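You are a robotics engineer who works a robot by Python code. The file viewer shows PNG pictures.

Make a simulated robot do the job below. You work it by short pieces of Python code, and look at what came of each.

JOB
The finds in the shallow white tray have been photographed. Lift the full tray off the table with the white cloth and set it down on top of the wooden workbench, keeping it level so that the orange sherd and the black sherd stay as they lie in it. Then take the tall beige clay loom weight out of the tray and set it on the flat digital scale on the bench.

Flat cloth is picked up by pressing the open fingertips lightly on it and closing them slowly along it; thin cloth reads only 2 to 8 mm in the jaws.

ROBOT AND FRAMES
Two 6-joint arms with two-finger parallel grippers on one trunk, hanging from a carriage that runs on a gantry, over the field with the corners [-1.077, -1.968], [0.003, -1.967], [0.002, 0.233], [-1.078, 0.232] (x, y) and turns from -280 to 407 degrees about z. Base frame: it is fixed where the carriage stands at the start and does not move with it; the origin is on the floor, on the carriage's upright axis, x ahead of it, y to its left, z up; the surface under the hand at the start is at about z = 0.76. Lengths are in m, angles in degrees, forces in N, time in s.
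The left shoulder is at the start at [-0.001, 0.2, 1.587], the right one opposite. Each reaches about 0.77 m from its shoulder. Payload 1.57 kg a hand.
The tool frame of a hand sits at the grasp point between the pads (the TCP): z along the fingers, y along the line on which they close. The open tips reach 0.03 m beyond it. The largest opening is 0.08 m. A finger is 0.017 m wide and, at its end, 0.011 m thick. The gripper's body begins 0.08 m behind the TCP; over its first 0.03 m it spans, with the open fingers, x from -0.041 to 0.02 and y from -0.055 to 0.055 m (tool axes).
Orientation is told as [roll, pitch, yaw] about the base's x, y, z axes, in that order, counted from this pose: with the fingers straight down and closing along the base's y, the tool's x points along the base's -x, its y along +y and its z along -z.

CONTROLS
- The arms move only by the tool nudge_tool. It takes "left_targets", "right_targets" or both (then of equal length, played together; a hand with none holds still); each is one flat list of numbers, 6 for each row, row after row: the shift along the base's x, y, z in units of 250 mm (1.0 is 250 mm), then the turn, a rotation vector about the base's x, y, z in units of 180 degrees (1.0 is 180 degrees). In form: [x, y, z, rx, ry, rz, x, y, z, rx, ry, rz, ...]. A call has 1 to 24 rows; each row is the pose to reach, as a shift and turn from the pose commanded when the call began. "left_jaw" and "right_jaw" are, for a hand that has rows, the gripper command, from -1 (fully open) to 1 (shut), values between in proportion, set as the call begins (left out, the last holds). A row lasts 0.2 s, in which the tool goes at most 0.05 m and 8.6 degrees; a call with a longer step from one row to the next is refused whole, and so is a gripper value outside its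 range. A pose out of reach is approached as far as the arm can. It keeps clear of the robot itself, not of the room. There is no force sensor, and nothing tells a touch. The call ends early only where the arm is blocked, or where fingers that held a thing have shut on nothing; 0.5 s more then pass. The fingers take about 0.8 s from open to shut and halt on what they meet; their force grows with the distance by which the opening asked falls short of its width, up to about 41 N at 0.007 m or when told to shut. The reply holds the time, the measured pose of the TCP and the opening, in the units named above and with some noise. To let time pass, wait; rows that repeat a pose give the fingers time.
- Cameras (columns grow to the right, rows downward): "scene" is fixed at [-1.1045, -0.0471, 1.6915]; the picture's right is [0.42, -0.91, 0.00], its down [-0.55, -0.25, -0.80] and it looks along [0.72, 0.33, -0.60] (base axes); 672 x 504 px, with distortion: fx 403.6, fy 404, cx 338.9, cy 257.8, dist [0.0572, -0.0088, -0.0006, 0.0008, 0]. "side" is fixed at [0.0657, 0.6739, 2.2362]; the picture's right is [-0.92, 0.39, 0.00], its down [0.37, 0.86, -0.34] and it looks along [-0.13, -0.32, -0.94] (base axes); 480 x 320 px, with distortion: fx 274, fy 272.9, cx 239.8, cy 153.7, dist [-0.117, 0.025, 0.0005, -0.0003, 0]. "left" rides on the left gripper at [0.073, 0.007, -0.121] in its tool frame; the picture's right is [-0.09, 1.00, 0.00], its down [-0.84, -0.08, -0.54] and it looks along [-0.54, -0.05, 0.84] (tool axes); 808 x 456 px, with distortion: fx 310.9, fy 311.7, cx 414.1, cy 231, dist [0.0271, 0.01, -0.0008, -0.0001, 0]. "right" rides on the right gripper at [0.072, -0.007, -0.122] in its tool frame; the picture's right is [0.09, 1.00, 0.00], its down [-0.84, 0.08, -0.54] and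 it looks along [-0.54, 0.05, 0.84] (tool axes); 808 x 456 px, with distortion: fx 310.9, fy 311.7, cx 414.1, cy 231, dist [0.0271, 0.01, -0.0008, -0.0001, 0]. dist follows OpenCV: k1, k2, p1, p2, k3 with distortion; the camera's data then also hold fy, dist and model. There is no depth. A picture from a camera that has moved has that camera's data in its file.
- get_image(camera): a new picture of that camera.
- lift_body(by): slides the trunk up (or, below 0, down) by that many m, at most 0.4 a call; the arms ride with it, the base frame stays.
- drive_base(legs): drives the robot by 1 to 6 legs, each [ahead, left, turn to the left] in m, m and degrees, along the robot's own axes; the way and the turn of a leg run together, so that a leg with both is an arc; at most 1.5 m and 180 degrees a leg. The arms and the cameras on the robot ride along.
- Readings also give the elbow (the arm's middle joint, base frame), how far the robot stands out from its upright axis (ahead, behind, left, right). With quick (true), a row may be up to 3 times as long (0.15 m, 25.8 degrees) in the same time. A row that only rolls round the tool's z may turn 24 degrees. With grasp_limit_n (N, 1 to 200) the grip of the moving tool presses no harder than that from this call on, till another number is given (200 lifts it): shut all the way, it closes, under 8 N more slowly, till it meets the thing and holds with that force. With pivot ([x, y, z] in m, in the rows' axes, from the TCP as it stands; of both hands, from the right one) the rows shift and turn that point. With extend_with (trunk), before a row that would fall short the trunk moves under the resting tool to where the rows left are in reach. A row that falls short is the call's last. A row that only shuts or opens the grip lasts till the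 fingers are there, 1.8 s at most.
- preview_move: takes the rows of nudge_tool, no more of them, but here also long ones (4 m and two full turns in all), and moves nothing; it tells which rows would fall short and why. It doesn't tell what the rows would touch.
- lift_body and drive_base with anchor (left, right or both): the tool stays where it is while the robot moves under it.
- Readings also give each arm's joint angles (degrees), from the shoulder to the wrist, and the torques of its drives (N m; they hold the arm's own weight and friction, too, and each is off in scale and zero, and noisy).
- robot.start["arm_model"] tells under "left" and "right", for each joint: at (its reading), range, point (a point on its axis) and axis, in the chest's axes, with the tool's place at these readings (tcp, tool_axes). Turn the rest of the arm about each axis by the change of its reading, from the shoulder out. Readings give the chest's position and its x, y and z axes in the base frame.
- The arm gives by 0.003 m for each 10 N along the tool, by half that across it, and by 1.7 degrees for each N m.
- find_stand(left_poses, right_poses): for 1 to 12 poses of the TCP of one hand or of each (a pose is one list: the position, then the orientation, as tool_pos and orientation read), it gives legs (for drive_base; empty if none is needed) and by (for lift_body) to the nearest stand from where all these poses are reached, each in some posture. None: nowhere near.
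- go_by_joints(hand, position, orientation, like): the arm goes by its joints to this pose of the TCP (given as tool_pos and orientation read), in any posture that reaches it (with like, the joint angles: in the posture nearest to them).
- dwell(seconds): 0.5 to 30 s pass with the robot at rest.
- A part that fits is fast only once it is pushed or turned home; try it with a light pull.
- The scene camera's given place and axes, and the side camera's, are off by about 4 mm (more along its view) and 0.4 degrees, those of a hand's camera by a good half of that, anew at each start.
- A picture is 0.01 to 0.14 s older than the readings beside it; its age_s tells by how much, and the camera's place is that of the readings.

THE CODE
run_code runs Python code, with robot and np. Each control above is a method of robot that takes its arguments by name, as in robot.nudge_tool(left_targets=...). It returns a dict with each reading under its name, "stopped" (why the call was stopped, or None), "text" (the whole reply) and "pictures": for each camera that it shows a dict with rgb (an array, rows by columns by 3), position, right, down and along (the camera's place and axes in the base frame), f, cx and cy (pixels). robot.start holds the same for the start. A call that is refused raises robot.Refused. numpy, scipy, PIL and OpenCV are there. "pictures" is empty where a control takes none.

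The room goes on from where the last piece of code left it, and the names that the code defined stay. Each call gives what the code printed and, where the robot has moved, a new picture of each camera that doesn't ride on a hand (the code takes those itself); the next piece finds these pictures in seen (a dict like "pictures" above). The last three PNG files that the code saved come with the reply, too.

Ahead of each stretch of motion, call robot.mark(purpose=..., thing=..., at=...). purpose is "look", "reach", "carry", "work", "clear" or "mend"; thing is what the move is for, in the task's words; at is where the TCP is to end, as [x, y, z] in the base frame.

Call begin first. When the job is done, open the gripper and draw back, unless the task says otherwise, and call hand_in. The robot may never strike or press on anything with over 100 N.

Request:
begin()

```text
The code runs in /workdir/runs/start0.
t: 0.0
left_tool_pos: [0.3212, 0.1994, 1.0007]
left_orientation: [0.0, -28.6, 0.0]
left_width: 0.0797
left_joint angles: [0.0, -7.8, 0.0, 85.1, 0.0, -48.7, 0.0]
left_joint torques: [0.18, 3.04, 0.19, 5.65, 0.05, 0.42, -0.05]
left_elbow: [-0.0082, 0.2032, 1.2799]
right_tool_pos: [0.3344, 0.0258, 1.0004]
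right_orientation: [0.0, -0.1, 0.0]
right_width: 0.0799
right_joint angles: [-33.9, 42.9, 0.0, 12.2, 0.0, -55.0, 33.9]
right_joint torques: [0.02, 11.12, -0.35, 3.59, 0.01, 0.04, -0.07]
right_elbow: [0.1873, -0.0722, 1.388]
trunk travel left (down, up): [-0.586, 0.05]
robot x, y, heading: [-0.0004, -0.0008, 0.1]
stands out: [0.386, 0.094, 0.263, 0.287]
chest position: [-0.0013, -0.0005, 1.5879]
chest axes: [[1.0, 0.0, 0.0], [0.0, 1.0, 0.0], [0.0, 0.0, 1.0]]
at 0 s; pictures: scene, side
```

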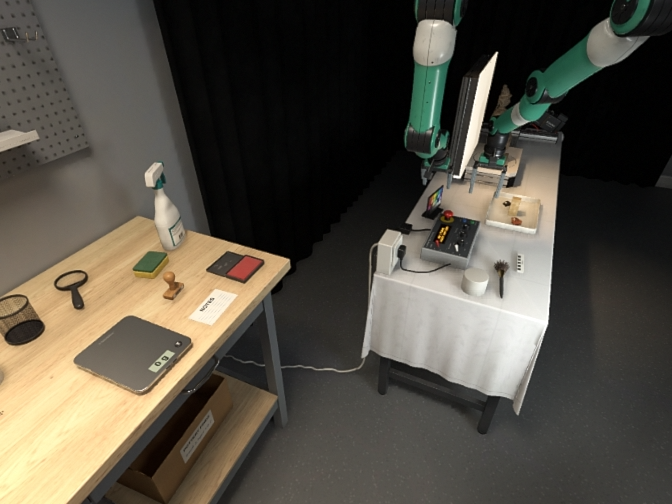

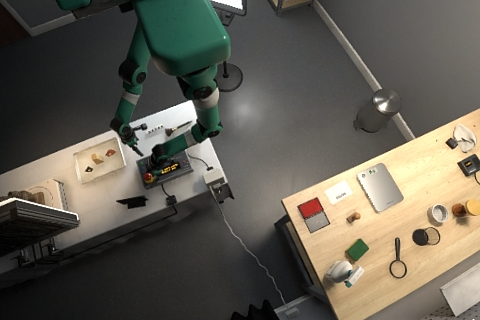

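```python
from PIL import Image
import cv2, json
print(robot.start.keys())
print(robot.start['arm_model'])
P={}
for c in ['scene','side','left','right']:
    r=robot.get_image(camera=c)
    P[c]=r['pictures'][c]
    print(c,{k:v for k,v in P[c].items() if k!='rgb'})
Image.fromarray(P['left']['rgb']).save('l.png')
Image.fromarray(P['right']['rgb']).save('r.png')
Image.fromarray(P['side']['rgb']).resize((1440,960),Image.LANCZOS).save('s.png')
```

```text
dict_keys(['stopped', 'text', 't', 'left_tool_pos', 'left_orientation', 'left_width', 'left_joint angles', 'left_joint torques', 'left_elbow', 'right_tool_pos', 'right_orientation', 'right_width', 'right_joint angles', 'right_joint torques', 'right_elbow', 'trunk travel left (down, up)', 'robot x, y, heading', 'stands out', 'chest position', 'chest axes', 'pictures', 'arm_model'])
{'left': {'at': [-0.01, -7.76, 0.0, 85.08, 0.0, -48.68, 0.0], 'range': [[-107.0, 107.0], [-66.0, 124.0], [0.0, 0.0], [2.0, 147.0], [-164.0, 164.0], [-55.0, 115.0], [-172.0, 172.0]], 'point': [[0.0, 0.1996, 0.0952], [0.0, 0.1996, 0.0], [-0.0123, 0.1996, -0.09], [-0.0078, 0.1996, -0.3046], [0.0583, 0.1996, -0.3537], [0.2143, 0.1995, -0.3888], [0.2478, 0.1995, -0.4503]], 'axis': [[0.0, 0.0, 1.0], [-0.0001, -1.0, 0.0], [0.0, 0.0, 0.0], [-0.0001, -1.0, 0.0], [-0.9756, 0.0001, 0.2195], [-0.0001, -1.0, 0.0], [-0.4794, 0.0, 0.8776]], 'slides': [False, False, False, False, False, False, False], 'tcp': [0.3221, 0.1995, -0.5863], 'tool_axes': [[-0.8776, 0.0001, -0.4794], [0.0001, 1.0, 0.0], [0.4794, 0.0, -0.8776]]}, 'right': {'at': [-33.89, 42.85, 0.0, 12.23, -0.01, -55.0, 33.88], 'range': [[-107.0, 107.0], [-66.0, 124.0], [0.0, 0.0], [2.0, 147.0], [-164.0, 164.0], [-55.0, 115.0], [-172.0, 172.0]], 'point': [[0.0, -0.1996, 0.0952], [0.0, -0.1996, 0.0], [0.0513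, -0.1651, -0.0666], [0.1914, -0.0711, -0.1993], [0.2267, -0.0473, -0.2698], [0.3355, 0.0258, -0.3613], [0.3356, 0.0258, -0.4313]], 'axis': [[0.0, 0.0, -1.0], [0.5576, -0.8301, 0.0], [0.0, 0.0, 0.0], [0.5576, -0.8301, 0.0], [0.6807, 0.4572, -0.5724], [0.5576, -0.8301, 0.0001], [0.0012, 0.0007, -1.0]], 'slides': [False, False, False, False, False, False, False], 'tcp': [0.3358, 0.0259, -0.5863], 'tool_axes': [[-1.0, -0.0001, -0.0012], [-0.0001, 1.0, 0.0007], [0.0012, 0.0007, -1.0]]}}
scene {'position': array([-1.1045, -0.0471,  1.6915]), 'right': array([ 0.4169, -0.9089,  0.    ]), 'down': array([-0.5492, -0.2519, -0.7968]), 'along': array([ 0.7242,  0.3322, -0.6043]), 'f': 403.6, 'cx': 338.9, 'cy': 257.8, 'fy': 404.0, 'dist': array([ 0.0572, -0.0088, -0.0006,  0.0008,  0.    ]), 'model': 'radial', 'age_s': 0.114}
side {'position': array([0.0657, 0.6739, 2.2362]), 'right': array([-0.9204,  0.391 ,  0.    ]), 'down': array([ 0.3674,  0.8647, -0.3425]), 'along': array([-0.1339, -0.3152, -0.9395]), 'f': 274.0, 'cx': 239.8, 'cy': 153.7, 'fy': 272.9, 'dist': array([-0.117 ,  0.025 ,  0.0005, -0.0003,  0.    ]), 'model': 'radial', 'age_s': 0.126}
left {'position': array([0.1976, 0.2055, 1.0723]), 'right': array([0.0797, 0.9958, 0.0446]), 'down': array([ 0.4749, -0.0773,  0.8767]), 'along': array([ 0.8765, -0.0487, -0.479 ]), 'f': 310.9, 'cx': 414.1, 'cy': 231.0, 'fy': 311.7, 'dist': array([ 0.0271,  0.01  , -0.0008, -0.0001,  0.    ]), 'model': 'radial', 'age_s': 0.137}
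right {'position': array([0.2618, 0.0194, 1.1219]), 'right': array([-0.091 ,  0.9958,  0.0014]), 'down': array([0.8359, 0.0756, 0.5437]), 'along': array([ 0.5413,  0.0507, -0.8393]), 'f': 310.9, 'cx': 414.1, 'cy': 231.0, 'fy': 311.7, 'dist': array([ 0.0271,  0.01  , -0.0008, -0.0001,  0.    ]), 'model': 'radial', 'age_s': 0.123}
at 0 s; pictures: l.png, r.png, s.png
```

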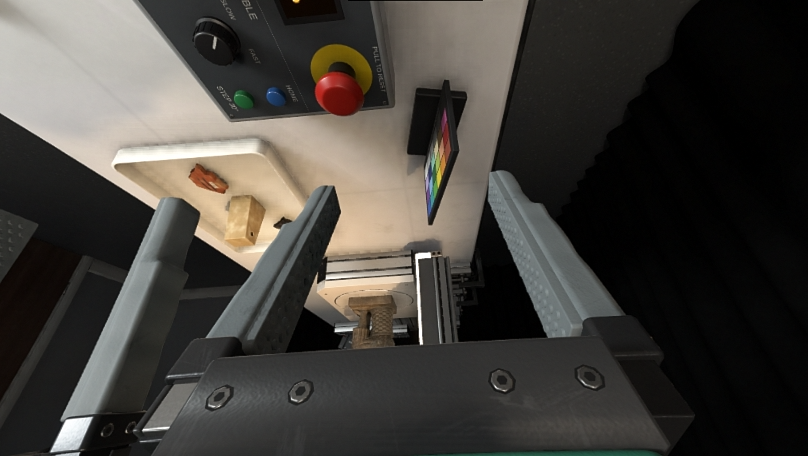

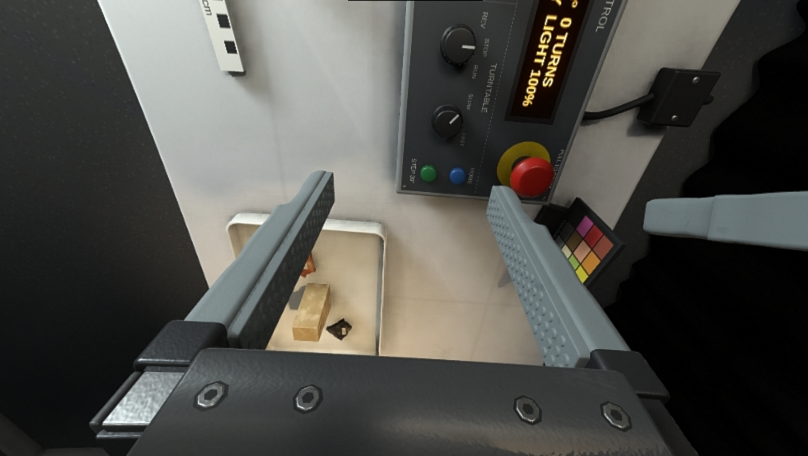

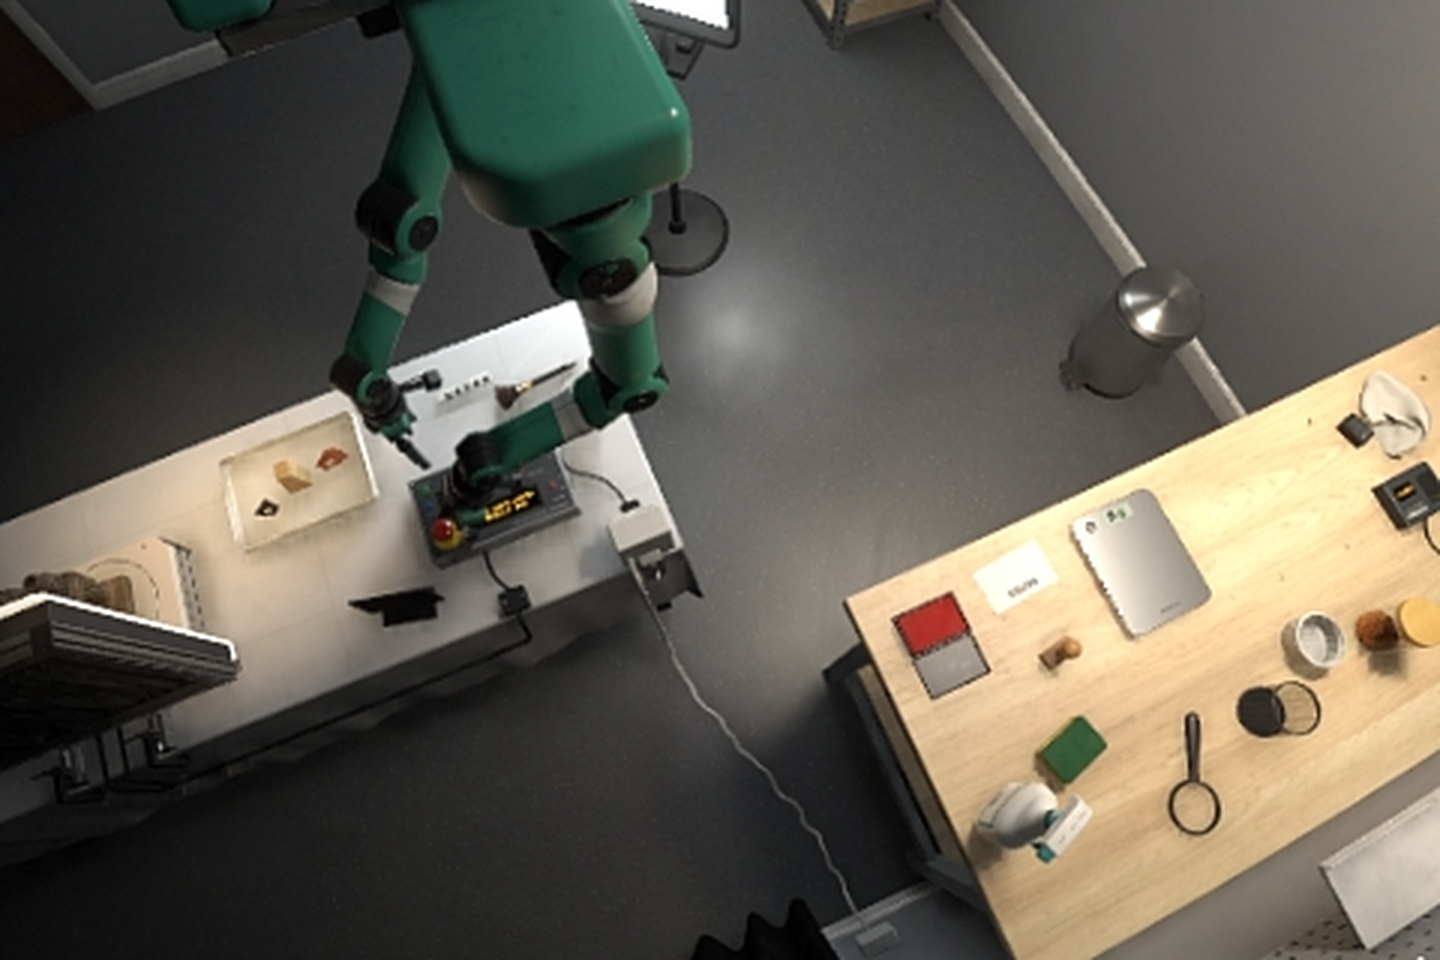

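```python
def K(p): return np.array([[p['f'],0,p['cx']],[0,p.get('fy',p['f']),p['cy']],[0,0,1.]])
def Rm(p): return np.array([p['right'],p['down'],p['along']])
def ray(p,uv):
    n=cv2.undistortPoints(np.array([[uv]],float),K(p),np.array(p['dist'],float))[0,0]
    d=Rm(p).T@np.array([n[0],n[1],1.]); return np.array(p['position'],float),d/np.linalg.norm(d)
def onz(p,uv,z):
    o,d=ray(p,uv); return o+d*(z-o[2])/d[2]
def proj(p,X):
    X=np.atleast_2d(np.array(X,float)); c=(X-np.array(p['position']))@Rm(p).T
    return cv2.projectPoints(c,np.zeros(3),np.zeros(3),K(p),np.array(p['dist'],float))[0][:,0]
def tri(obs):
    A=np.zeros((3,3));b=np.zeros(3)
    for p,uv in obs:
        o,d=ray(p,uv);M=np.eye(3)-np.outer(d,d);A+=M;b+=M@o
    X=np.linalg.solve(A,b)
    return X,[np.round(proj(p,X)[0]-uv,1) for p,uv in obs]
def crop(p,box,s,name,grid=10,pts=None):
    x0,y0,x1,y1=box
    im=np.array(Image.fromarray(p['rgb'][y0:y1,x0:x1]).resize(((x1-x0)*s,(y1-y0)*s),Image.BICUBIC)).copy()
    if grid:
        for x in range((x0//grid+1)*grid,x1,grid):
            X=int((x-x0+.5)*s); cv2.line(im,(X,0),(X,8),(255,0,0),1)
            if x%(2*grid)==0: cv2.putText(im,str(x),(X-12,20),0,.4,(255,0,0),1)
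        for y in range((y0//grid+1)*grid,y1,grid):
            Y=int((y-y0+.5)*s); cv2.line(im,(0,Y),(8,Y),(255,0,0),1)
            if y%(2*grid)==0: cv2.putText(im,str(y),(10,Y+4),0,.4,(255,0,0),1)
    if pts is not None:
        for u,v in pts: cv2.circle(im,(int((u-x0+.5)*s),int((v-y0+.5)*s)),2,(0,0,255),-1)
    Image.fromarray(im).save(name)
P0=dict(P)
crop(P['scene'],(460,165,570,255),10,'a.png')
crop(P['left'],(90,120,330,280),5,'b.png')
crop(P['right'],(210,190,410,370),5,'c.png')
```

```text
at 0 s; pictures: a.png, b.png, c.png
```

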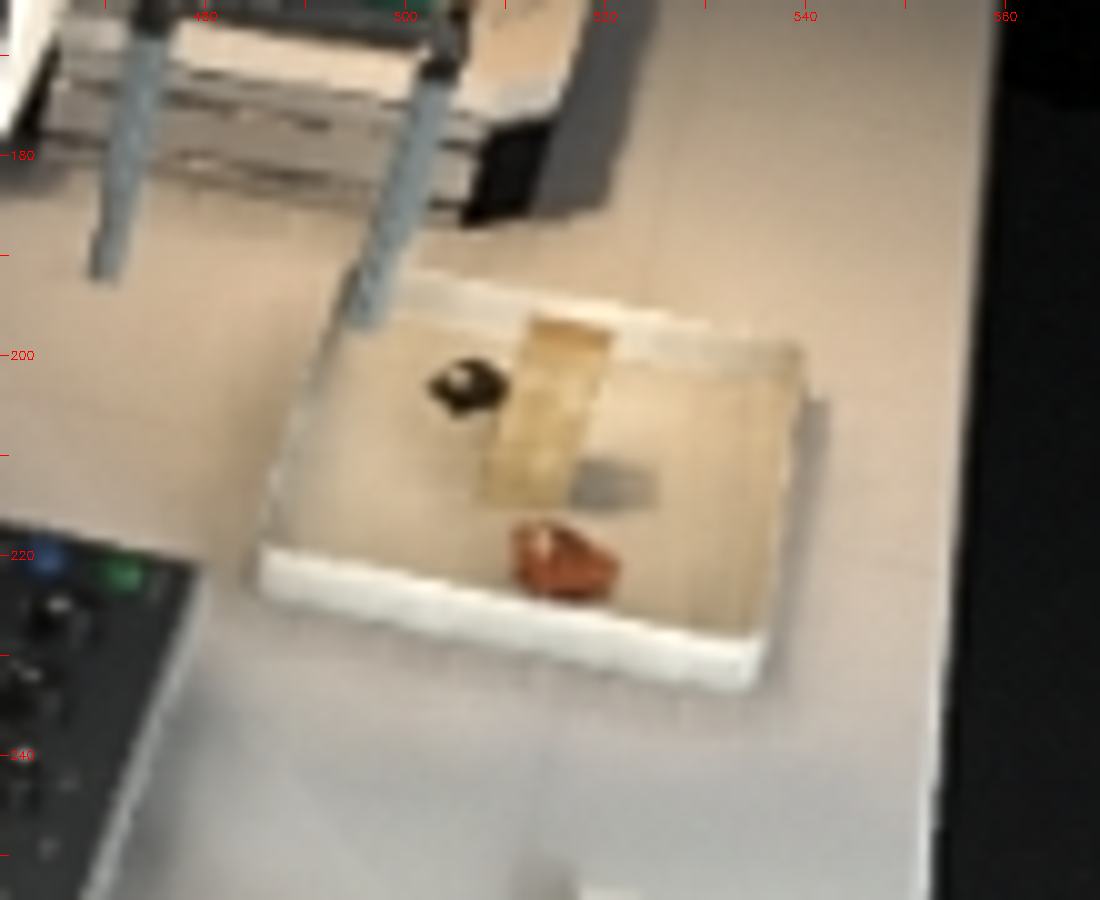

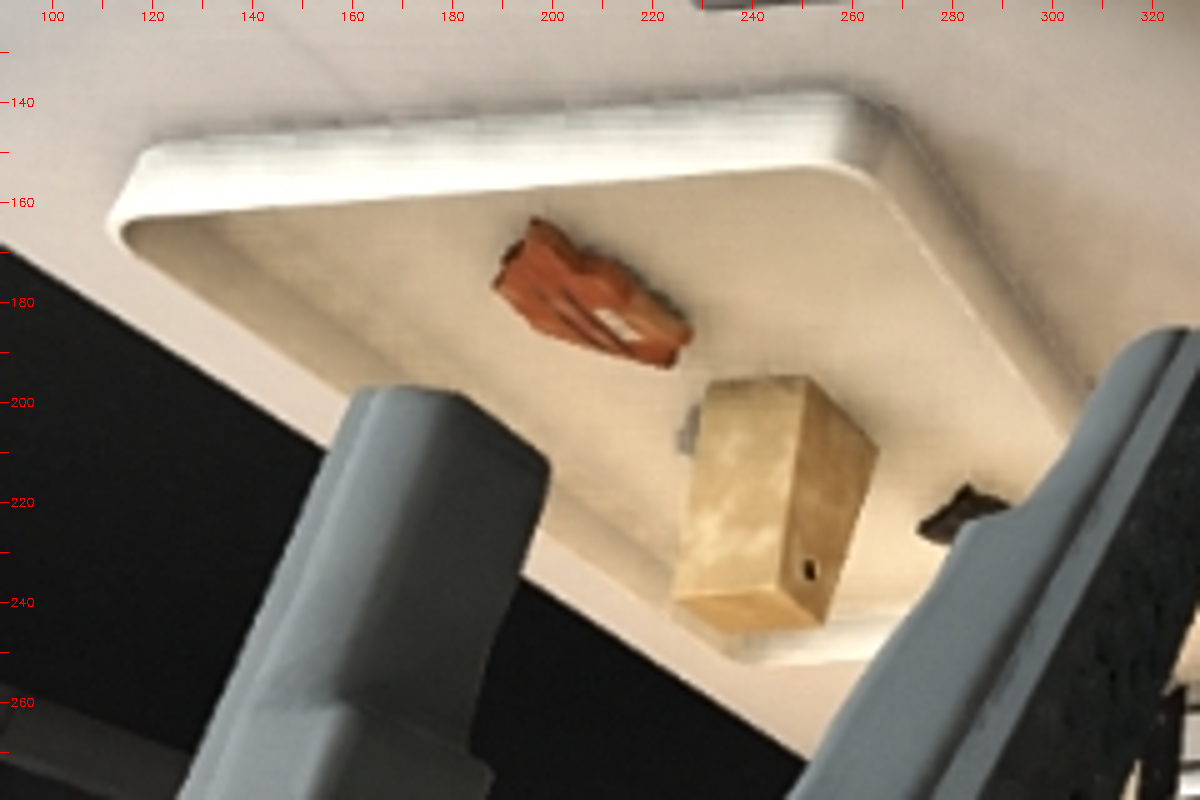

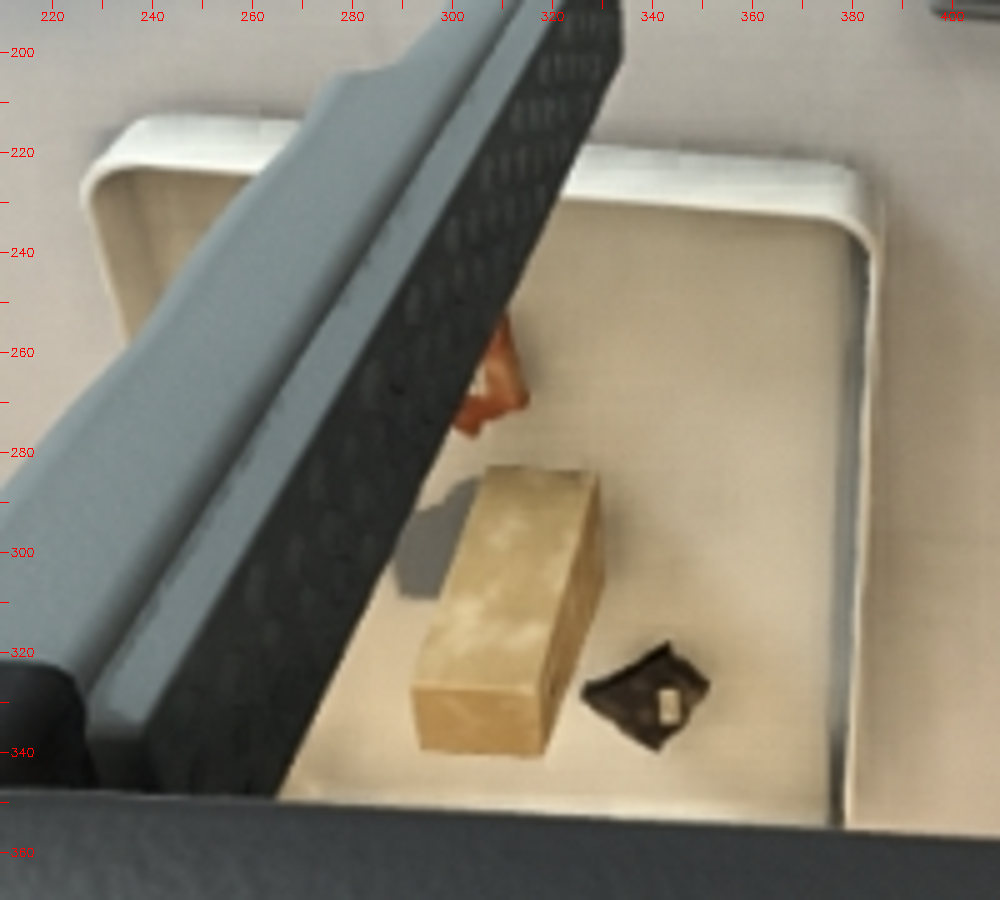

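```python
L,R_,S,D=P['left'],P['right'],P['scene'],P['side']
def cp(box,s,X,Y): return (box[0]+X/s-.5,box[1]+Y/s-.5)
bl=(90,120);br=(210,190);bs=(460,165)
np.set_printoptions(precision=4,suppress=True)
print('top near right(-y)',tri([(L,cp(bl,5,674,598)),(R_,cp(br,5,413,685))]))
print('top near +y',tri([(L,cp(bl,5,779,588)),(R_,cp(br,5,540,692))]))
print('top far +y',tri([(L,cp(bl,5,824,625)),(R_,cp(br,5,544,757))]))
print('top far -y',tri([(L,cp(bl,5,724,633)),(R_,cp(br,5,421,750))]))
print('bot near +y',tri([(L,cp(bl,5,806,376)),(R_,cp(br,5,597,472))]))
print('bot near -y',tri([(L,cp(bl,5,708,382)),(R_,cp(br,5,487,465))]))
print('bot far +y',tri([(L,cp(bl,5,879,451)),(R_,cp(br,5,604,585))]))
print('rim corner +y',tri([(L,cp(bl,5,850,168)),(R_,cp(br,5,862,225))]))
print('rim corner -y',tri([(L,cp(bl,5,118,222)),(R_,cp(br,5,98,173))]))
for n,uv in [('green',((243,99),(428,173))),('blue',((275,96),(457,176)))]:
    print(n,tri([(L,uv[0]),(R_,uv[1])]))
crop(D,(60,120,140,200),12,'a.png')
crop(D,(270,90,480,320),5,'b.png')
crop(S,(0,200,310,504),4,'c.png')
```

```text
top near right(-y) (array([ 0.6117, -0.114 ,  0.8361]), [array([0.7, 0.9]), array([-0.3, -1.2])])
top near +y (array([ 0.6112, -0.0804,  0.8361]), [array([0.8, 1.2]), array([-0.4, -1.5])])
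top far +y (array([ 0.6391, -0.0815,  0.8354]), [array([0.8, 1.2]), array([-0.4, -1.6])])
top far -y (array([ 0.6401, -0.1155,  0.8347]), [array([0.7, 1. ]), array([-0.3, -1.4])])
bot near +y (array([ 0.5997, -0.0811,  0.763 ]), [array([0.6, 0.8]), array([-0.3, -0.9])])
bot near -y (array([ 0.6014, -0.115 ,  0.7611]), [array([0.7, 0.8]), array([-0.3, -1. ])])
bot far +y (array([ 0.6494, -0.0821,  0.7614]), [array([0.8, 1.1]), array([-0.4, -1.4])])
rim corner +y (array([ 0.4862, -0.0018,  0.7861]), [array([0.7, 0.9]), array([-0.3, -0.9])])
rim corner -y (array([ 0.4922, -0.1966,  0.7796]), [array([1.1, 0.9]), array([-0.4, -1. ])])
green (array([0.3828, 0.0448, 0.8211]), [array([1.1, 1.3]), array([-0.3, -1.2])])
blue (array([0.3829, 0.0748, 0.8213]), [array([1.3, 1.7]), array([-0.4, -1.5])])
at 0 s; pictures: a.png, b.png, c.png
```

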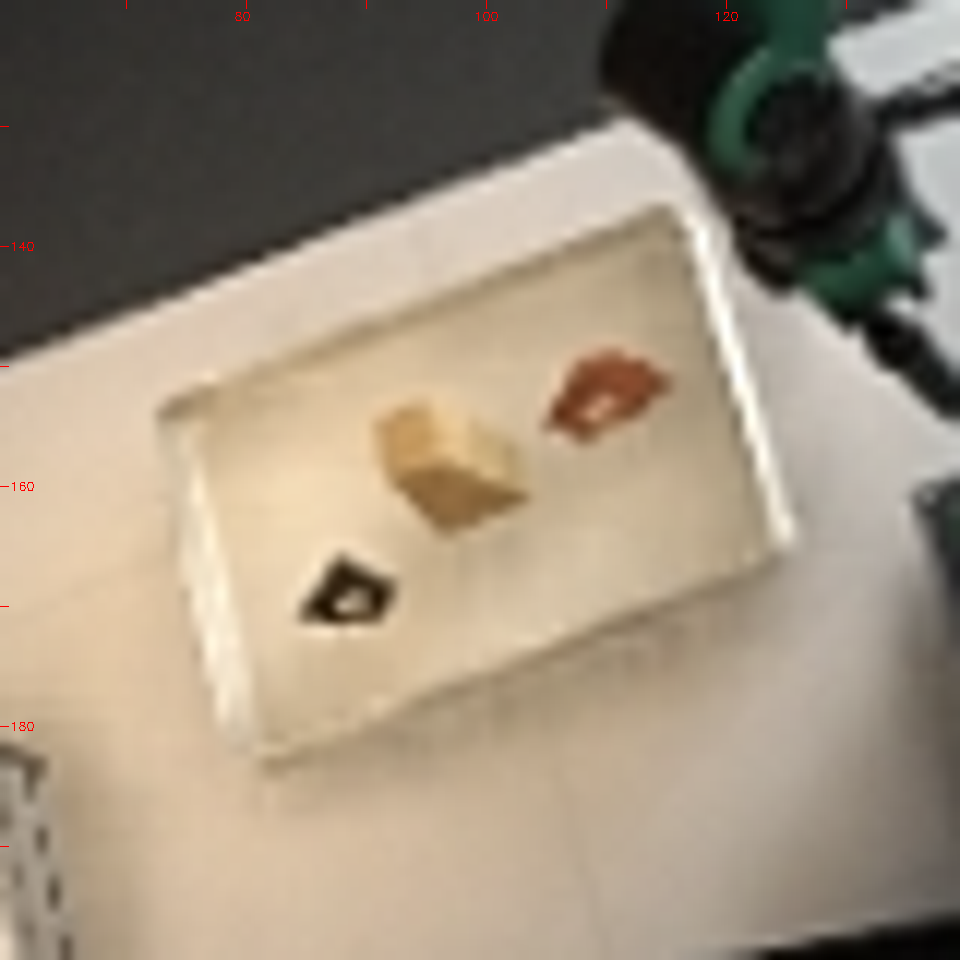

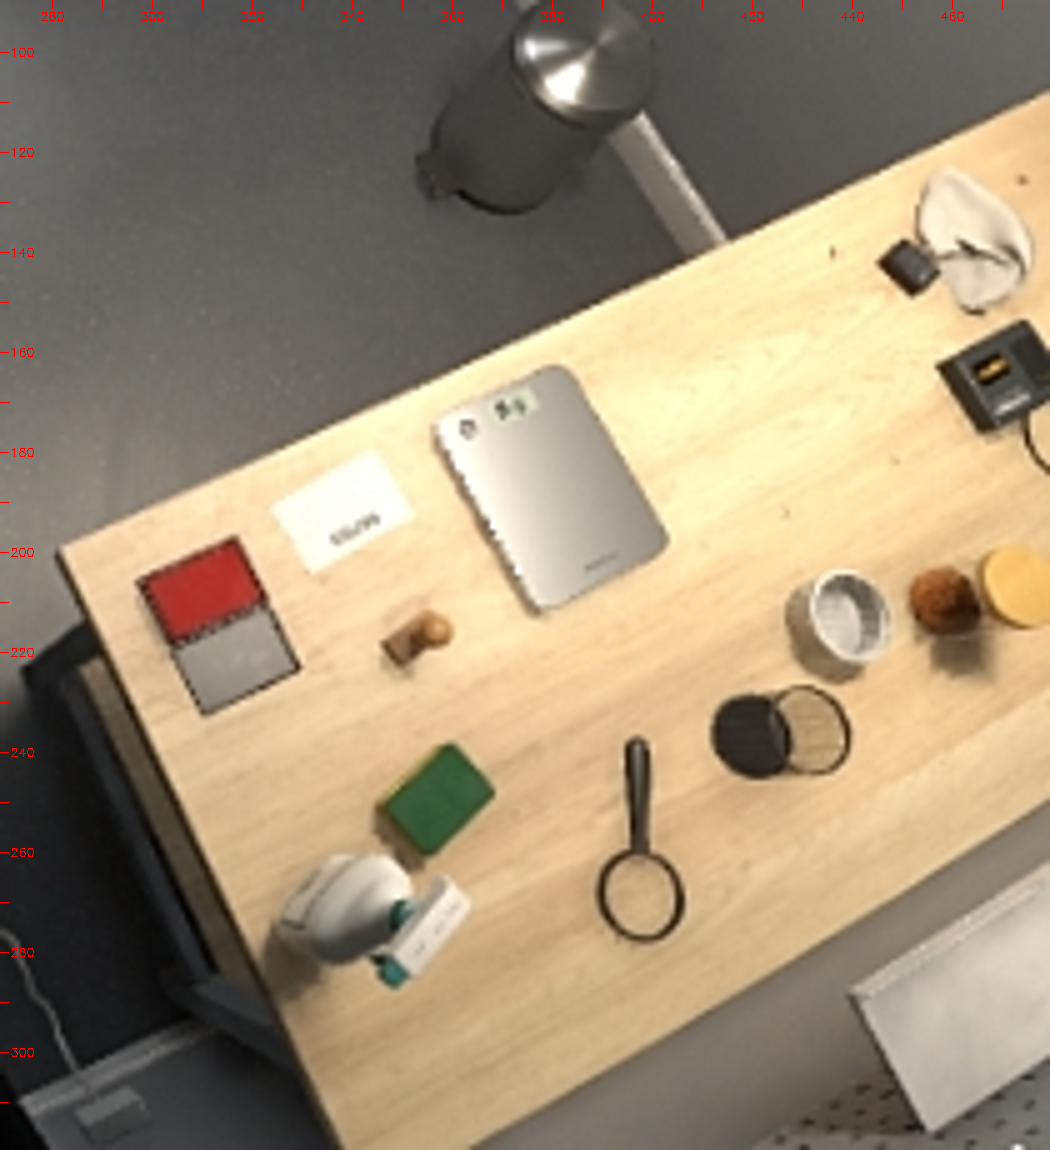

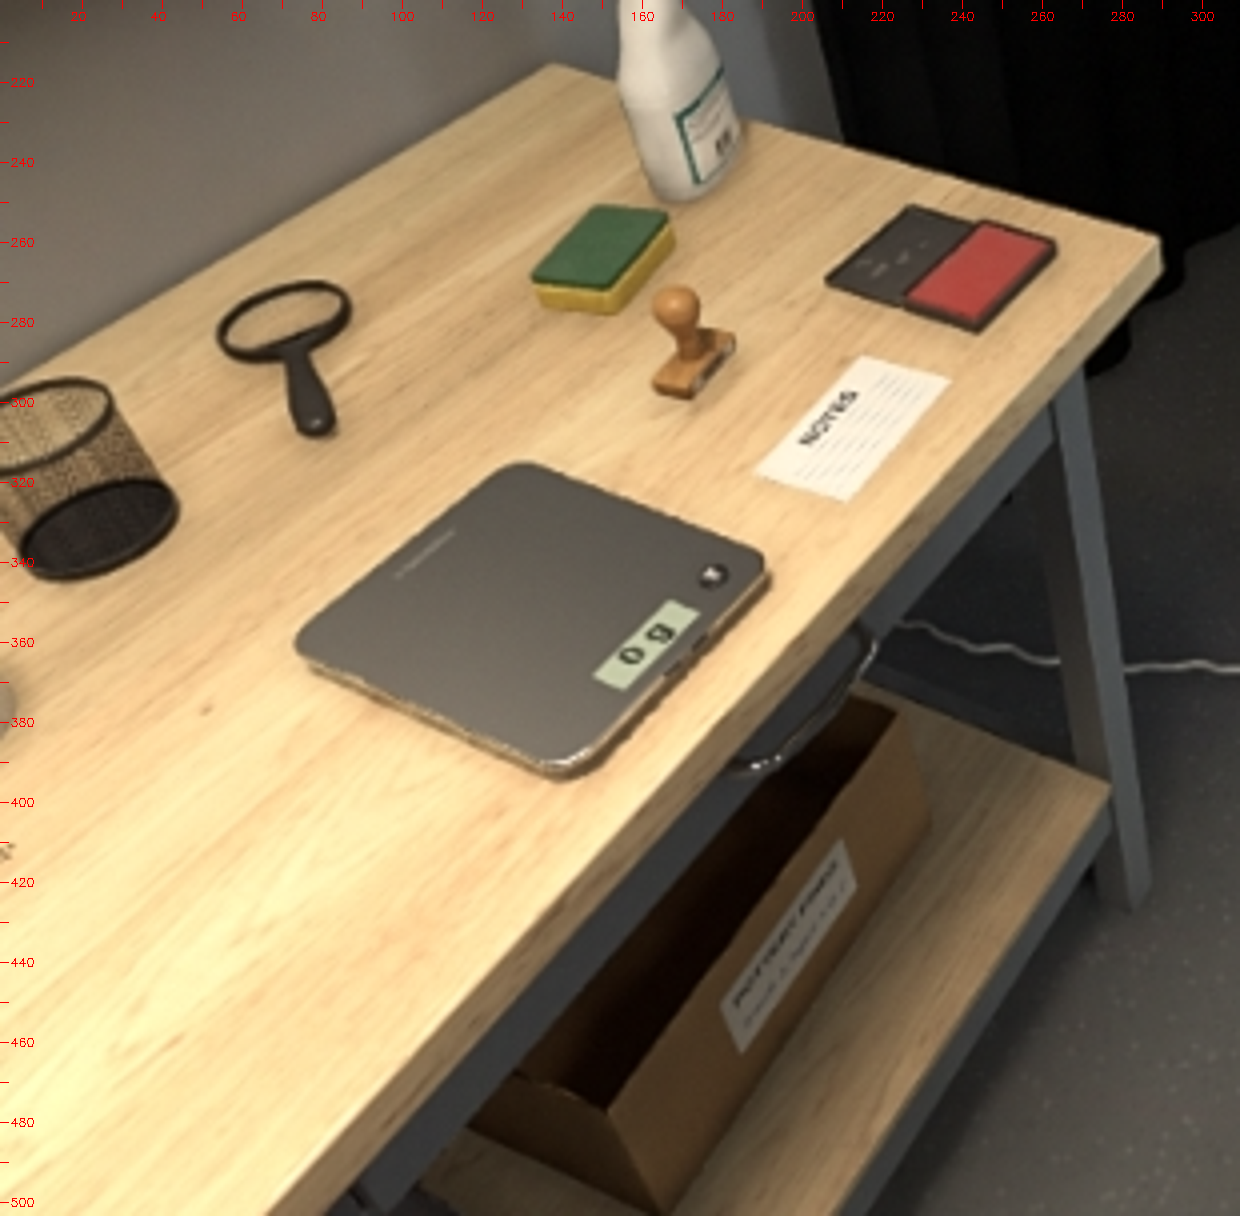

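```python
bd=(270,90);bs2=(0,200)
pairs={'bench corner':((58,548),(1158,238)),'note1':((272,512),(951,380)),'note2':((372,451),(846,502)),'note3':((414,512),(752,474)),'note4':((312,573),(862,355)),
'pad a':((204,716),(912,205)),'pad b':((301,669),(825,280)),'power':((469,428),(712,575)),'disp':((512,407),(646,645)),'mag':((640,895),(285,321))}
for k,(a,b) in pairs.items(): print(k,tri([(D,cp(bd,5,*a)),(S,cp(bs2,4,*b))]))
bd1=(60,120)
for k,(a,b) in {'c1':((785,545),(262,545)),'c2':((677,205),(762,640)),'c3':((157,410),(803,345)),'black':((348,597),(465,385)),'orange':((600,400),(560,560))}.items():
    print(k,tri([(D,cp(bd1,12,*a)),(S,cp(bs,10,*b))]))
def ortho(p,z,xr,yr,res,name=None,g=0.05):
    xs=np.arange(xr[0],xr[1],res);ys=np.arange(yr[1],yr[0],-res)
    X,Y=np.meshgrid(xs,ys);W=np.stack([X.ravel(),Y.ravel(),np.full(X.size,z)],1)
    c=(W-np.array(p['position']))@Rm(p).T
    x=c[:,0]/c[:,2];y=c[:,1]/c[:,2];r2=x*x+y*y;k=p['dist']
    f=1+k[0]*r2+k[1]*r2*r2
    u=(x*f+2*k[2]*x*y+k[3]*(r2+2*x*x))*p['f']+p['cx'];v=(y*f+k[2]*(r2+2*y*y)+2*k[3]*x*y)*p['fy']+p['cy']
    bad=(c[:,2]<=0)|(r2>3);u[bad]=-9
    im=cv2.remap(np.ascontiguousarray(p['rgb']),u.reshape(X.shape).astype('f'),v.reshape(X.shape).astype('f'),cv2.INTER_CUBIC)
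    for gx in np.arange(np.ceil(xr[0]/g)*g,xr[1],g):
        for gy in np.arange(np.ceil(yr[0]/g)*g,yr[1],g):
            cv2.circle(im,(int(round((gx-xr[0])/res)),int(round((yr[1]-gy)/res))),1,(0,0,255),-1)
        cv2.putText(im,'%.2f'%gx,(int((gx-xr[0])/res)-14,12),0,.35,(255,0,0),1)
    for gy in np.arange(np.ceil(yr[0]/g)*g,yr[1],g): cv2.putText(im,'%.2f'%gy,(0,int((yr[1]-gy)/res)+4),0,.35,(255,0,0),1)
    if name: Image.fromarray(im).save(name)
    return im
ortho(D,0.785,(-0.1,1.3),(-0.4,0.5),0.0012,'a.png')
```

```text
bench corner (array([-0.2223,  0.5293,  0.8967]), [array([1. , 0.7]), array([ 1.8, -0.1])])
note1 (array([-0.4349,  0.5804,  0.8982]), [array([0.6, 0.3]), array([1.1, 0. ])])
note2 (array([-0.5623,  0.568 ,  0.9001]), [array([1. , 0.4]), array([2.2, 0. ])])
note3 (array([-0.5692,  0.6406,  0.902 ]), [array([0.9, 0.4]), array([1.9, 0.1])])
note4 (array([-0.4419,  0.6519,  0.9016]), [array([0.8, 0.4]), array([1.5, 0.1])])
pad a (array([-0.2781,  0.7306,  0.9047]), [array([0.7, 0.4]), array([1.2, 0.1])])
pad b (array([-0.3859,  0.7301,  0.9047]), [array([0.9, 0.4]), array([1.5, 0.1])])
power (array([-0.6585,  0.5884,  0.9201]), [array([0.8, 0.3]), array([1.8, 0. ])])
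disp (array([-0.7141,  0.5873,  0.9182]), [array([0.8, 0.3]), array([1.9, 0. ])])
mag (array([-0.5876,  1.0553,  0.904 ]), [array([0.9, 0.3]), array([1.8, 0.3])])
c1 (array([ 0.4826, -0.0007,  0.7883]), [array([0.3, 0.4]), array([ 0.7, -0.2])])
c2 (array([ 0.4884, -0.1931,  0.7891]), [array([0.3, 0.5]), array([ 0.8, -0.3])])
c3 (array([ 0.7628, -0.1934,  0.7856]), [array([0.5, 0.6]), array([ 1. , -0.4])])
black (array([ 0.6953, -0.0638,  0.7714]), [array([0.8, 0.9]), array([ 1.5, -0.6])])
orange (array([ 0.5547, -0.1164,  0.7703]), [array([0.5, 0.6]), array([ 1.1, -0.4])])
at 0 s; pictures: a.png
```

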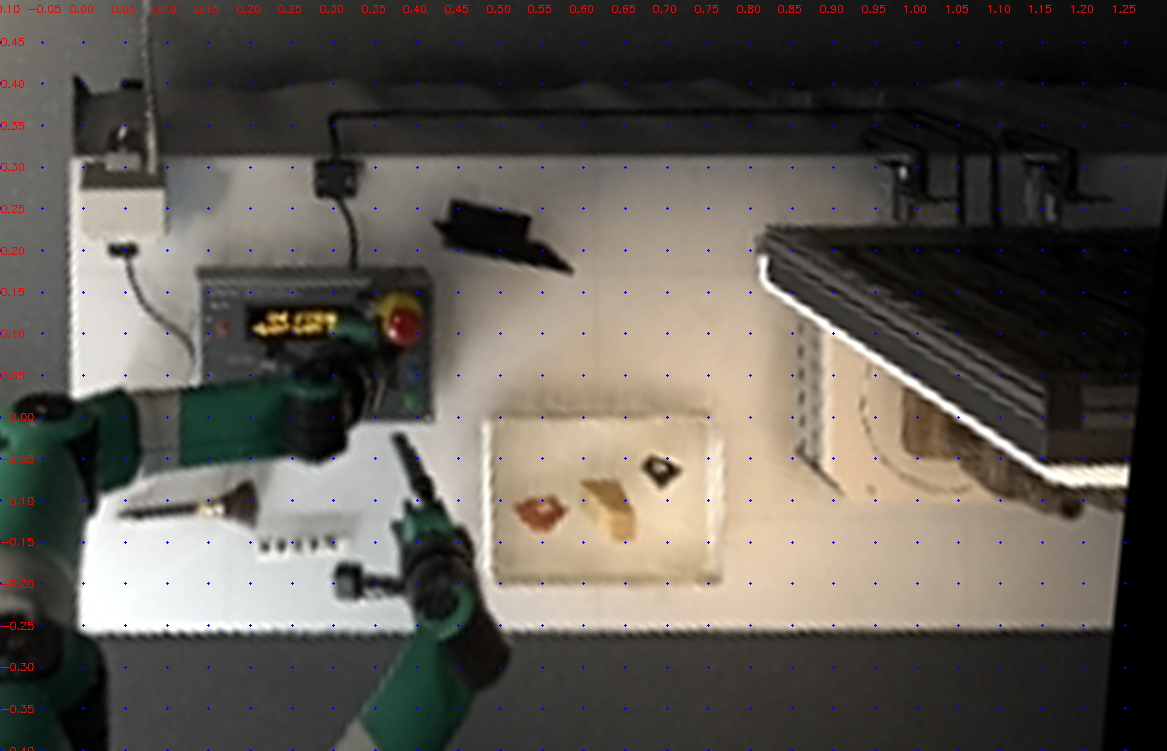

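```python
ortho(D,0.90,(-1.5,-0.1),(0.35,1.35),0.0012,'a.png')
ortho(S,0.90,(-1.5,-0.1),(0.35,1.35),0.0012,'b.png')
crop(S,(350,0,672,330),4,'c.png')
```

```text
at 0 s; pictures: a.png, b.png, c.png
```

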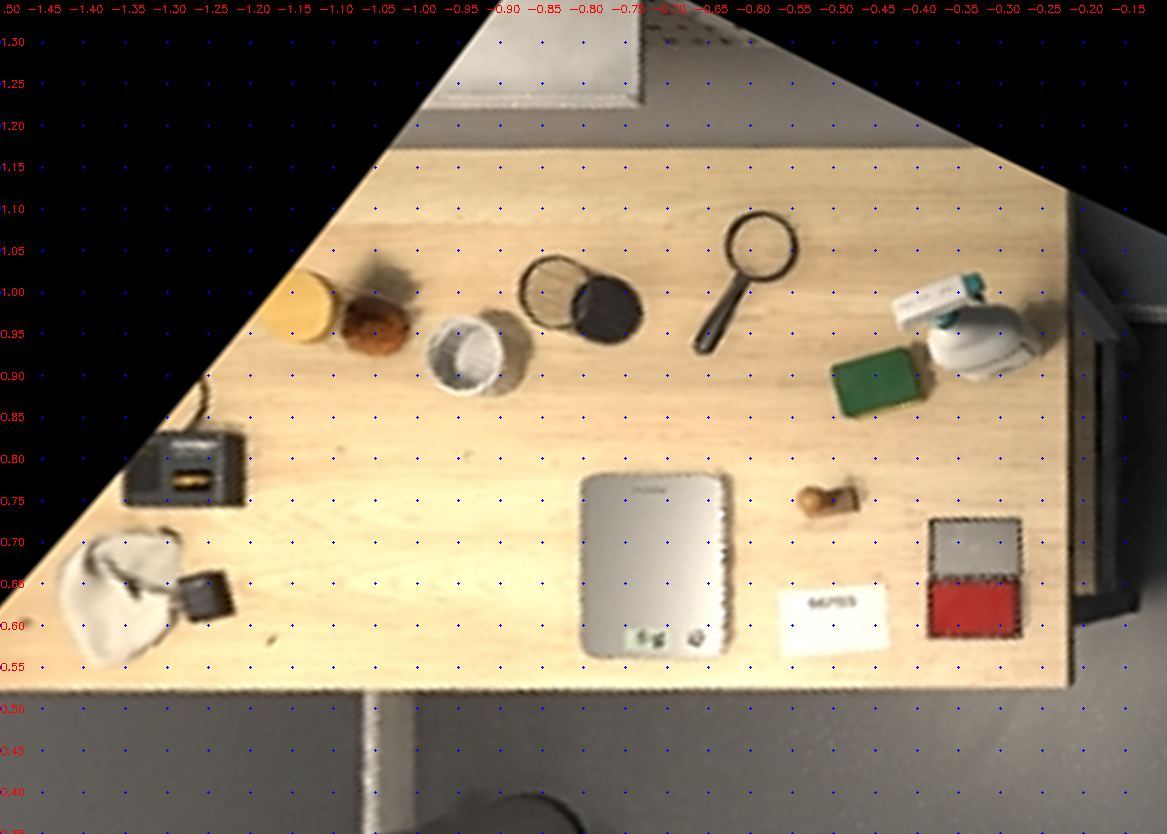

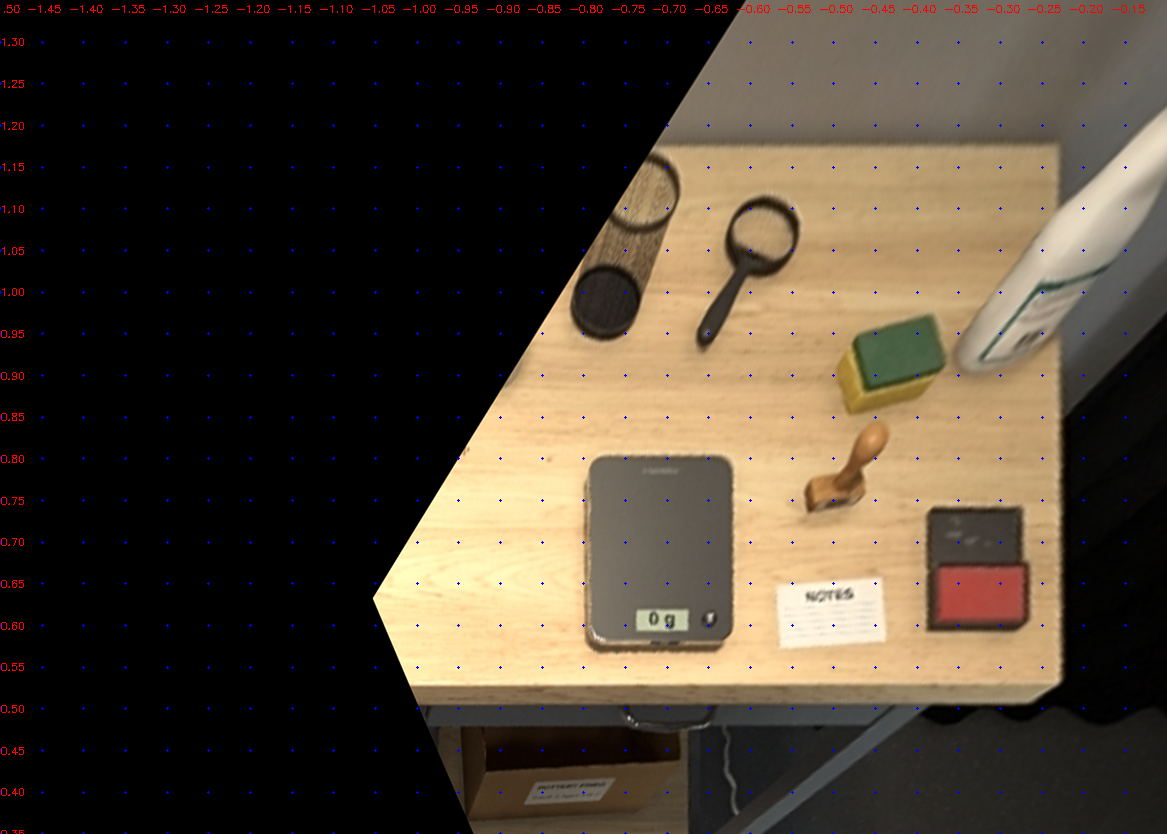

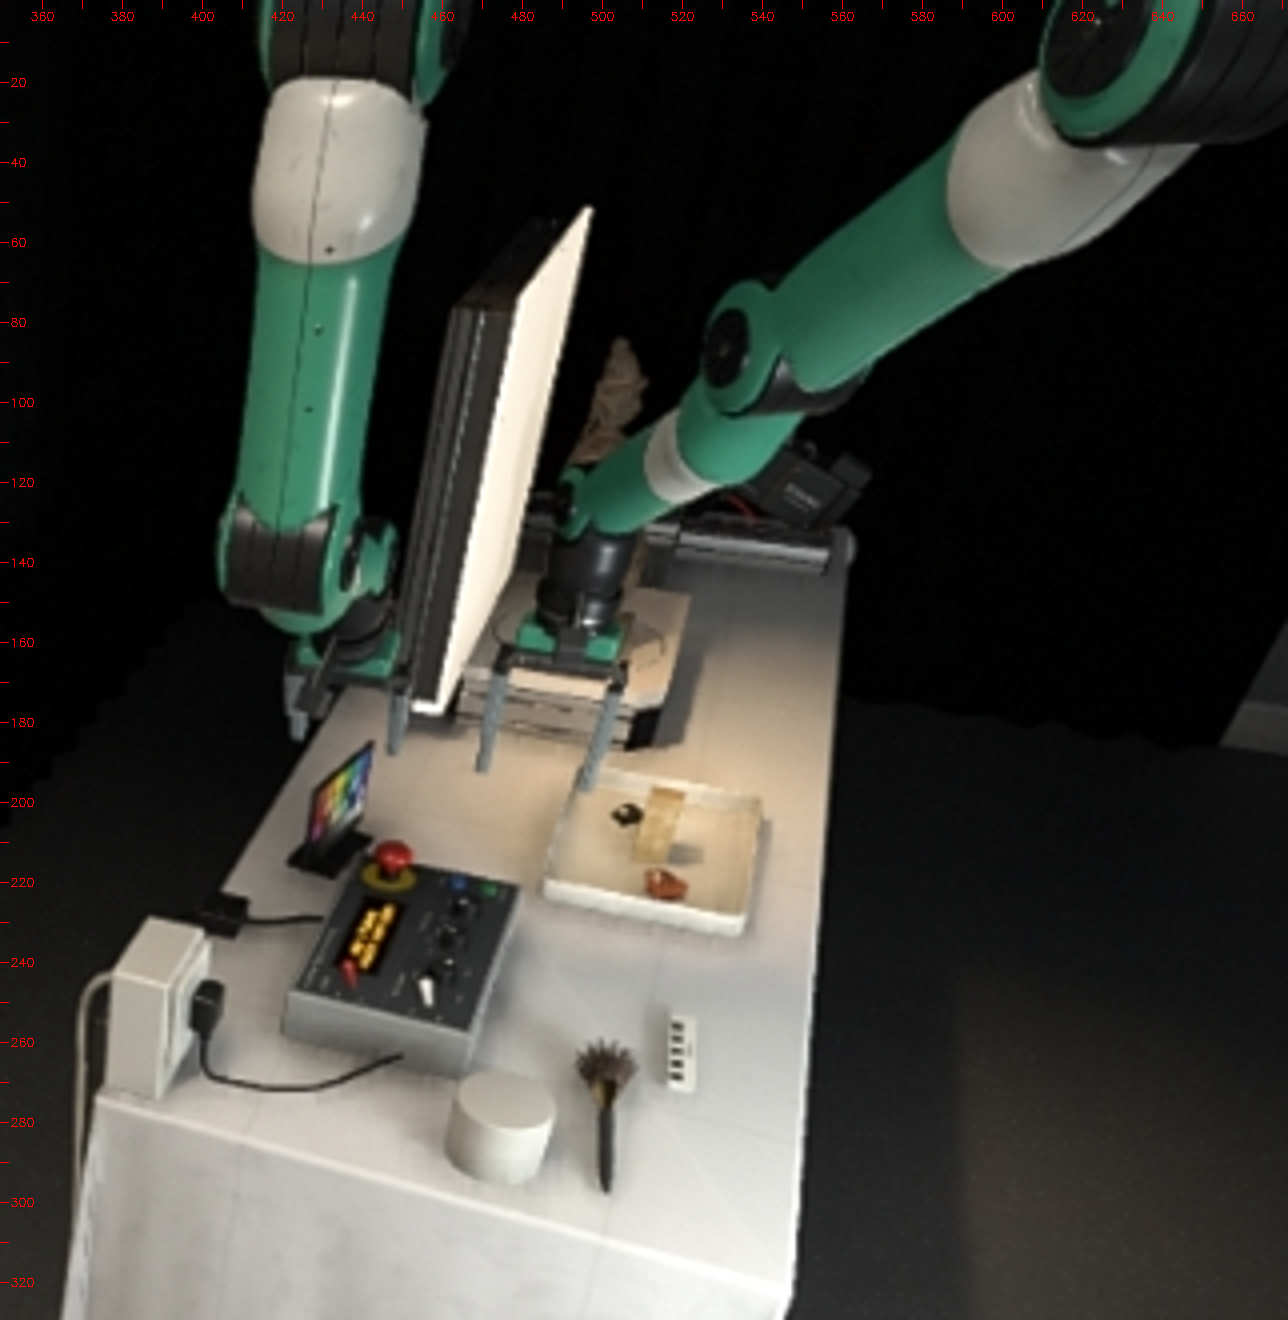

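```python
from scipy.spatial.transform import Rotation as Rot, Slerp
from scipy.optimize import least_squares
AM=robot.start['arm_model']
R0=np.diag([-1.,1,-1])
def ori2R(o): return Rot.from_euler('xyz',o,degrees=True).as_matrix()@R0
def fk(h,q):
    m=AM[h];T=np.eye(4);pts=[]
    for i in range(7):
        a=np.array(m['axis'][i]);p=np.array(m['point'][i])
        pts.append(T[:3,:3]@p+T[:3,3])
        if np.linalg.norm(a)<.5: continue
        r=Rot.from_rotvec(a/np.linalg.norm(a)*np.radians(q[i]-m['at'][i])).as_matrix()
        M=np.eye(4);M[:3,:3]=r;M[:3,3]=p-r@p;T=T@M
    return T[:3,:3]@np.array(m['tcp'])+T[:3,3],T[:3,:3]@np.array(m['tool_axes']).T,pts
def ik(h,p,Rt,q0=None):
    idx=[0,1,3,4,5,6];q0=np.array([0,45,0,45,0,-40,0.]) if q0 is None else np.array(q0,float)
    def f(x):
        q=q0.copy();q[idx]=x;a,b,_=fk(h,q)
        return np.r_[(a-p)*10,Rot.from_matrix(b@Rt.T).as_rotvec()]
    s=least_squares(f,q0[idx]);q=q0.copy();q[idx]=s.x
    return np.round(q,1),round(float(np.linalg.norm(s.fun)),4)
for th in (42,45):
  for zc in (1.16,1.18,1.20,1.22):
    print(th,zc,ik('left',np.array([0.613,0.1,0.793-zc]),ori2R([0,-th,0])), 'pre',ik('left',np.array([0.60,0.1,0.85-zc]),ori2R([0,-52,0])))
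def rr(cx,cy,lx,ly,yaw,z,r=0.018,n=12):
    pts=[]
    for sx,sy,a0 in ((1,1,0),(-1,1,90),(-1,-1,180),(1,-1,270)):
        for a in np.radians(np.linspace(a0,a0+90,4)): pts.append([sx*(lx/2-r)+r*np.cos(a),sy*(ly/2-r)+r*np.sin(a)])
    for t in np.linspace(-1,1,n)[1:-1]:
        pts+= [[t*(lx/2-r),ly/2],[t*(lx/2-r),-ly/2],[lx/2,t*(ly/2-r)],[-lx/2,t*(ly/2-r)]]
    pts=np.array(pts);c,s=np.cos(np.radians(yaw)),np.sin(np.radians(yaw))
    return np.c_[pts@np.array([[c,s],[-s,c]])+[cx,cy],np.full(len(pts),z)]
for z in (0.785,0.788):
    print(z,'R +y rim',[onz(R_,cp(br,5,*a),z)[:2] for a in ((876,270),(865,520),(849,810))])
    print('L +y rim',[onz(L,cp(bl,5,*a),z)[:2] for a in ((890,202),(975,312),(1062,425))])
    print('R -y rim',[onz(R_,cp(br,5,*a),z)[:2] for a in ((88,210),(126,338))])
    print('L -y rim',[onz(L,cp(bl,5,*a),z)[:2] for a in ((135,258),(340,397),(720,652))])
    print('R near',[onz(R_,cp(br,5,*a),z)[:2] for a in ((150,166),(570,196),(820,214))])
    print('L near',[onz(L,cp(bl,5,*a),z)[:2] for a in ((160,216),(500,187),(800,163))])
    print('L far',[onz(L,cp(bl,5,*a),z)[:2] for a in ((780,665),(860,660))])
print('stand',onz(D,(227,78),0),[onz(D,(245,12),z) for z in (1.0,1.3,1.5)])
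a=ortho(R_,0.787,(0.44,0.82),(-0.24,0.05),0.0006);b=ortho(L,0.787,(0.44,0.82),(-0.24,0.05),0.0006)
c=ortho(D,0.787,(0.44,0.82),(-0.24,0.05),0.0006);d=ortho(S,0.787,(0.44,0.82),(-0.24,0.05),0.0006)
Image.fromarray(np.vstack([np.hstack([a,b]),np.hstack([c,d])])).save('a.png')
```

```text
42 1.16 (array([-12.2,  44.4,   0. ,  52.1,  -9.8, -55.5,  14.7]), 0.0) pre (array([-13.3,  35.6,   0. ,  76. , -11.9, -60.9,  14.1]), 0.0)
42 1.18 (array([-12.2,  44.9,   0. ,  46.3, -10.5, -50.3,  15.9]), 0.0) pre (array([-13.3,  34.7,   0. ,  72.7, -12.5, -56.8,  15.2]), 0.0)
42 1.2 (array([-12.2,  46.3,   0. ,  38.6, -11.7, -44.1,  17.5]), 0.0) pre (array([-13.3,  34.2,   0. ,  68.9, -13.2, -52.5,  16.3]), 0.0)
42 1.22 (array([-12.2,  50.1,   0. ,  25.5, -14.2, -35.1,  20.8]), 0.0) pre (array([-13.3,  33.9,   0. ,  64.4, -14.1, -48. ,  17.8]), 0.0)
45 1.16 (array([-12.4,  41.9,   0. ,  55. , -10.9, -53.1,  15.4]), 0.0) pre (array([-13.3,  35.6,   0. ,  76. , -11.9, -60.9,  14.1]), 0.0)
45 1.18 (array([-12.4,  42.4,   0. ,  49.3, -11.8, -48. ,  16.8]), 0.0) pre (array([-13.3,  34.7,   0. ,  72.7, -12.5, -56.8,  15.2]), 0.0)
45 1.2 (array([-12.4,  43.5,   0. ,  42.1, -13.1, -42. ,  18.6]), 0.0) pre (array([-13.3,  34.2,   0. ,  68.9, -13.2, -52.5,  16.3]), 0.0)
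45 1.22 (array([-12.4,  46.3,   0. ,  31.3, -15.6, -34.3,  21.8]), 0.0) pre (array([-13.3,  33.9,   0. ,  64.4, -14.1, -48. ,  17.8]), 0.0)
0.785 R +y rim [array([0.5022, 0.0027]), array([0.5929, 0.0031]), array([0.7288, 0.0027])]
L +y rim [array([0.4989, 0.001 ]), array([0.5458, 0.0021]), array([0.6053, 0.0036])]
R -y rim [array([ 0.5015, -0.198 ]), array([ 0.5427, -0.1975])]
L -y rim [array([ 0.4982, -0.1973]), array([ 0.562, -0.197]), array([ 0.744 , -0.1925])]
R near [array([ 0.4866, -0.1798]), array([ 0.4861, -0.0762]), array([ 0.4858, -0.0124])]
L near [array([ 0.4841, -0.1776]), array([ 0.4827, -0.0906]), array([ 0.4826, -0.0138])]
L far [array([ 0.7596, -0.1768]), array([ 0.7606, -0.1438])]
0.788 R +y rim [array([0.5001, 0.0029]), array([0.59  , 0.0033]), array([0.7247, 0.0029])]
L +y rim [array([0.4957, 0.0031]), array([0.5422, 0.0043]), array([0.601 , 0.0057])]
R -y rim [array([ 0.4994, -0.1961]), array([ 0.5402, -0.1956])]
L -y rim [array([ 0.4951, -0.1931]), array([ 0.5582, -0.1928]), array([ 0.7383, -0.1884])]
R near [array([ 0.4846, -0.1781]), array([ 0.4841, -0.0753]), array([ 0.4838, -0.0121])]
L near [array([ 0.4811, -0.1736]), array([ 0.4797, -0.0875]), array([ 0.4796, -0.0115])]
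L far [array([ 0.7537, -0.1728]), array([ 0.7547, -0.1402])]
stand [-0.447  -0.8526  0.    ] [array([-0.5055, -0.5883,  1.    ]), array([-0.3669, -0.282 ,  1.3   ]), array([-0.2745, -0.0778,  1.5   ])]
at 0 s; pictures: a.png
```

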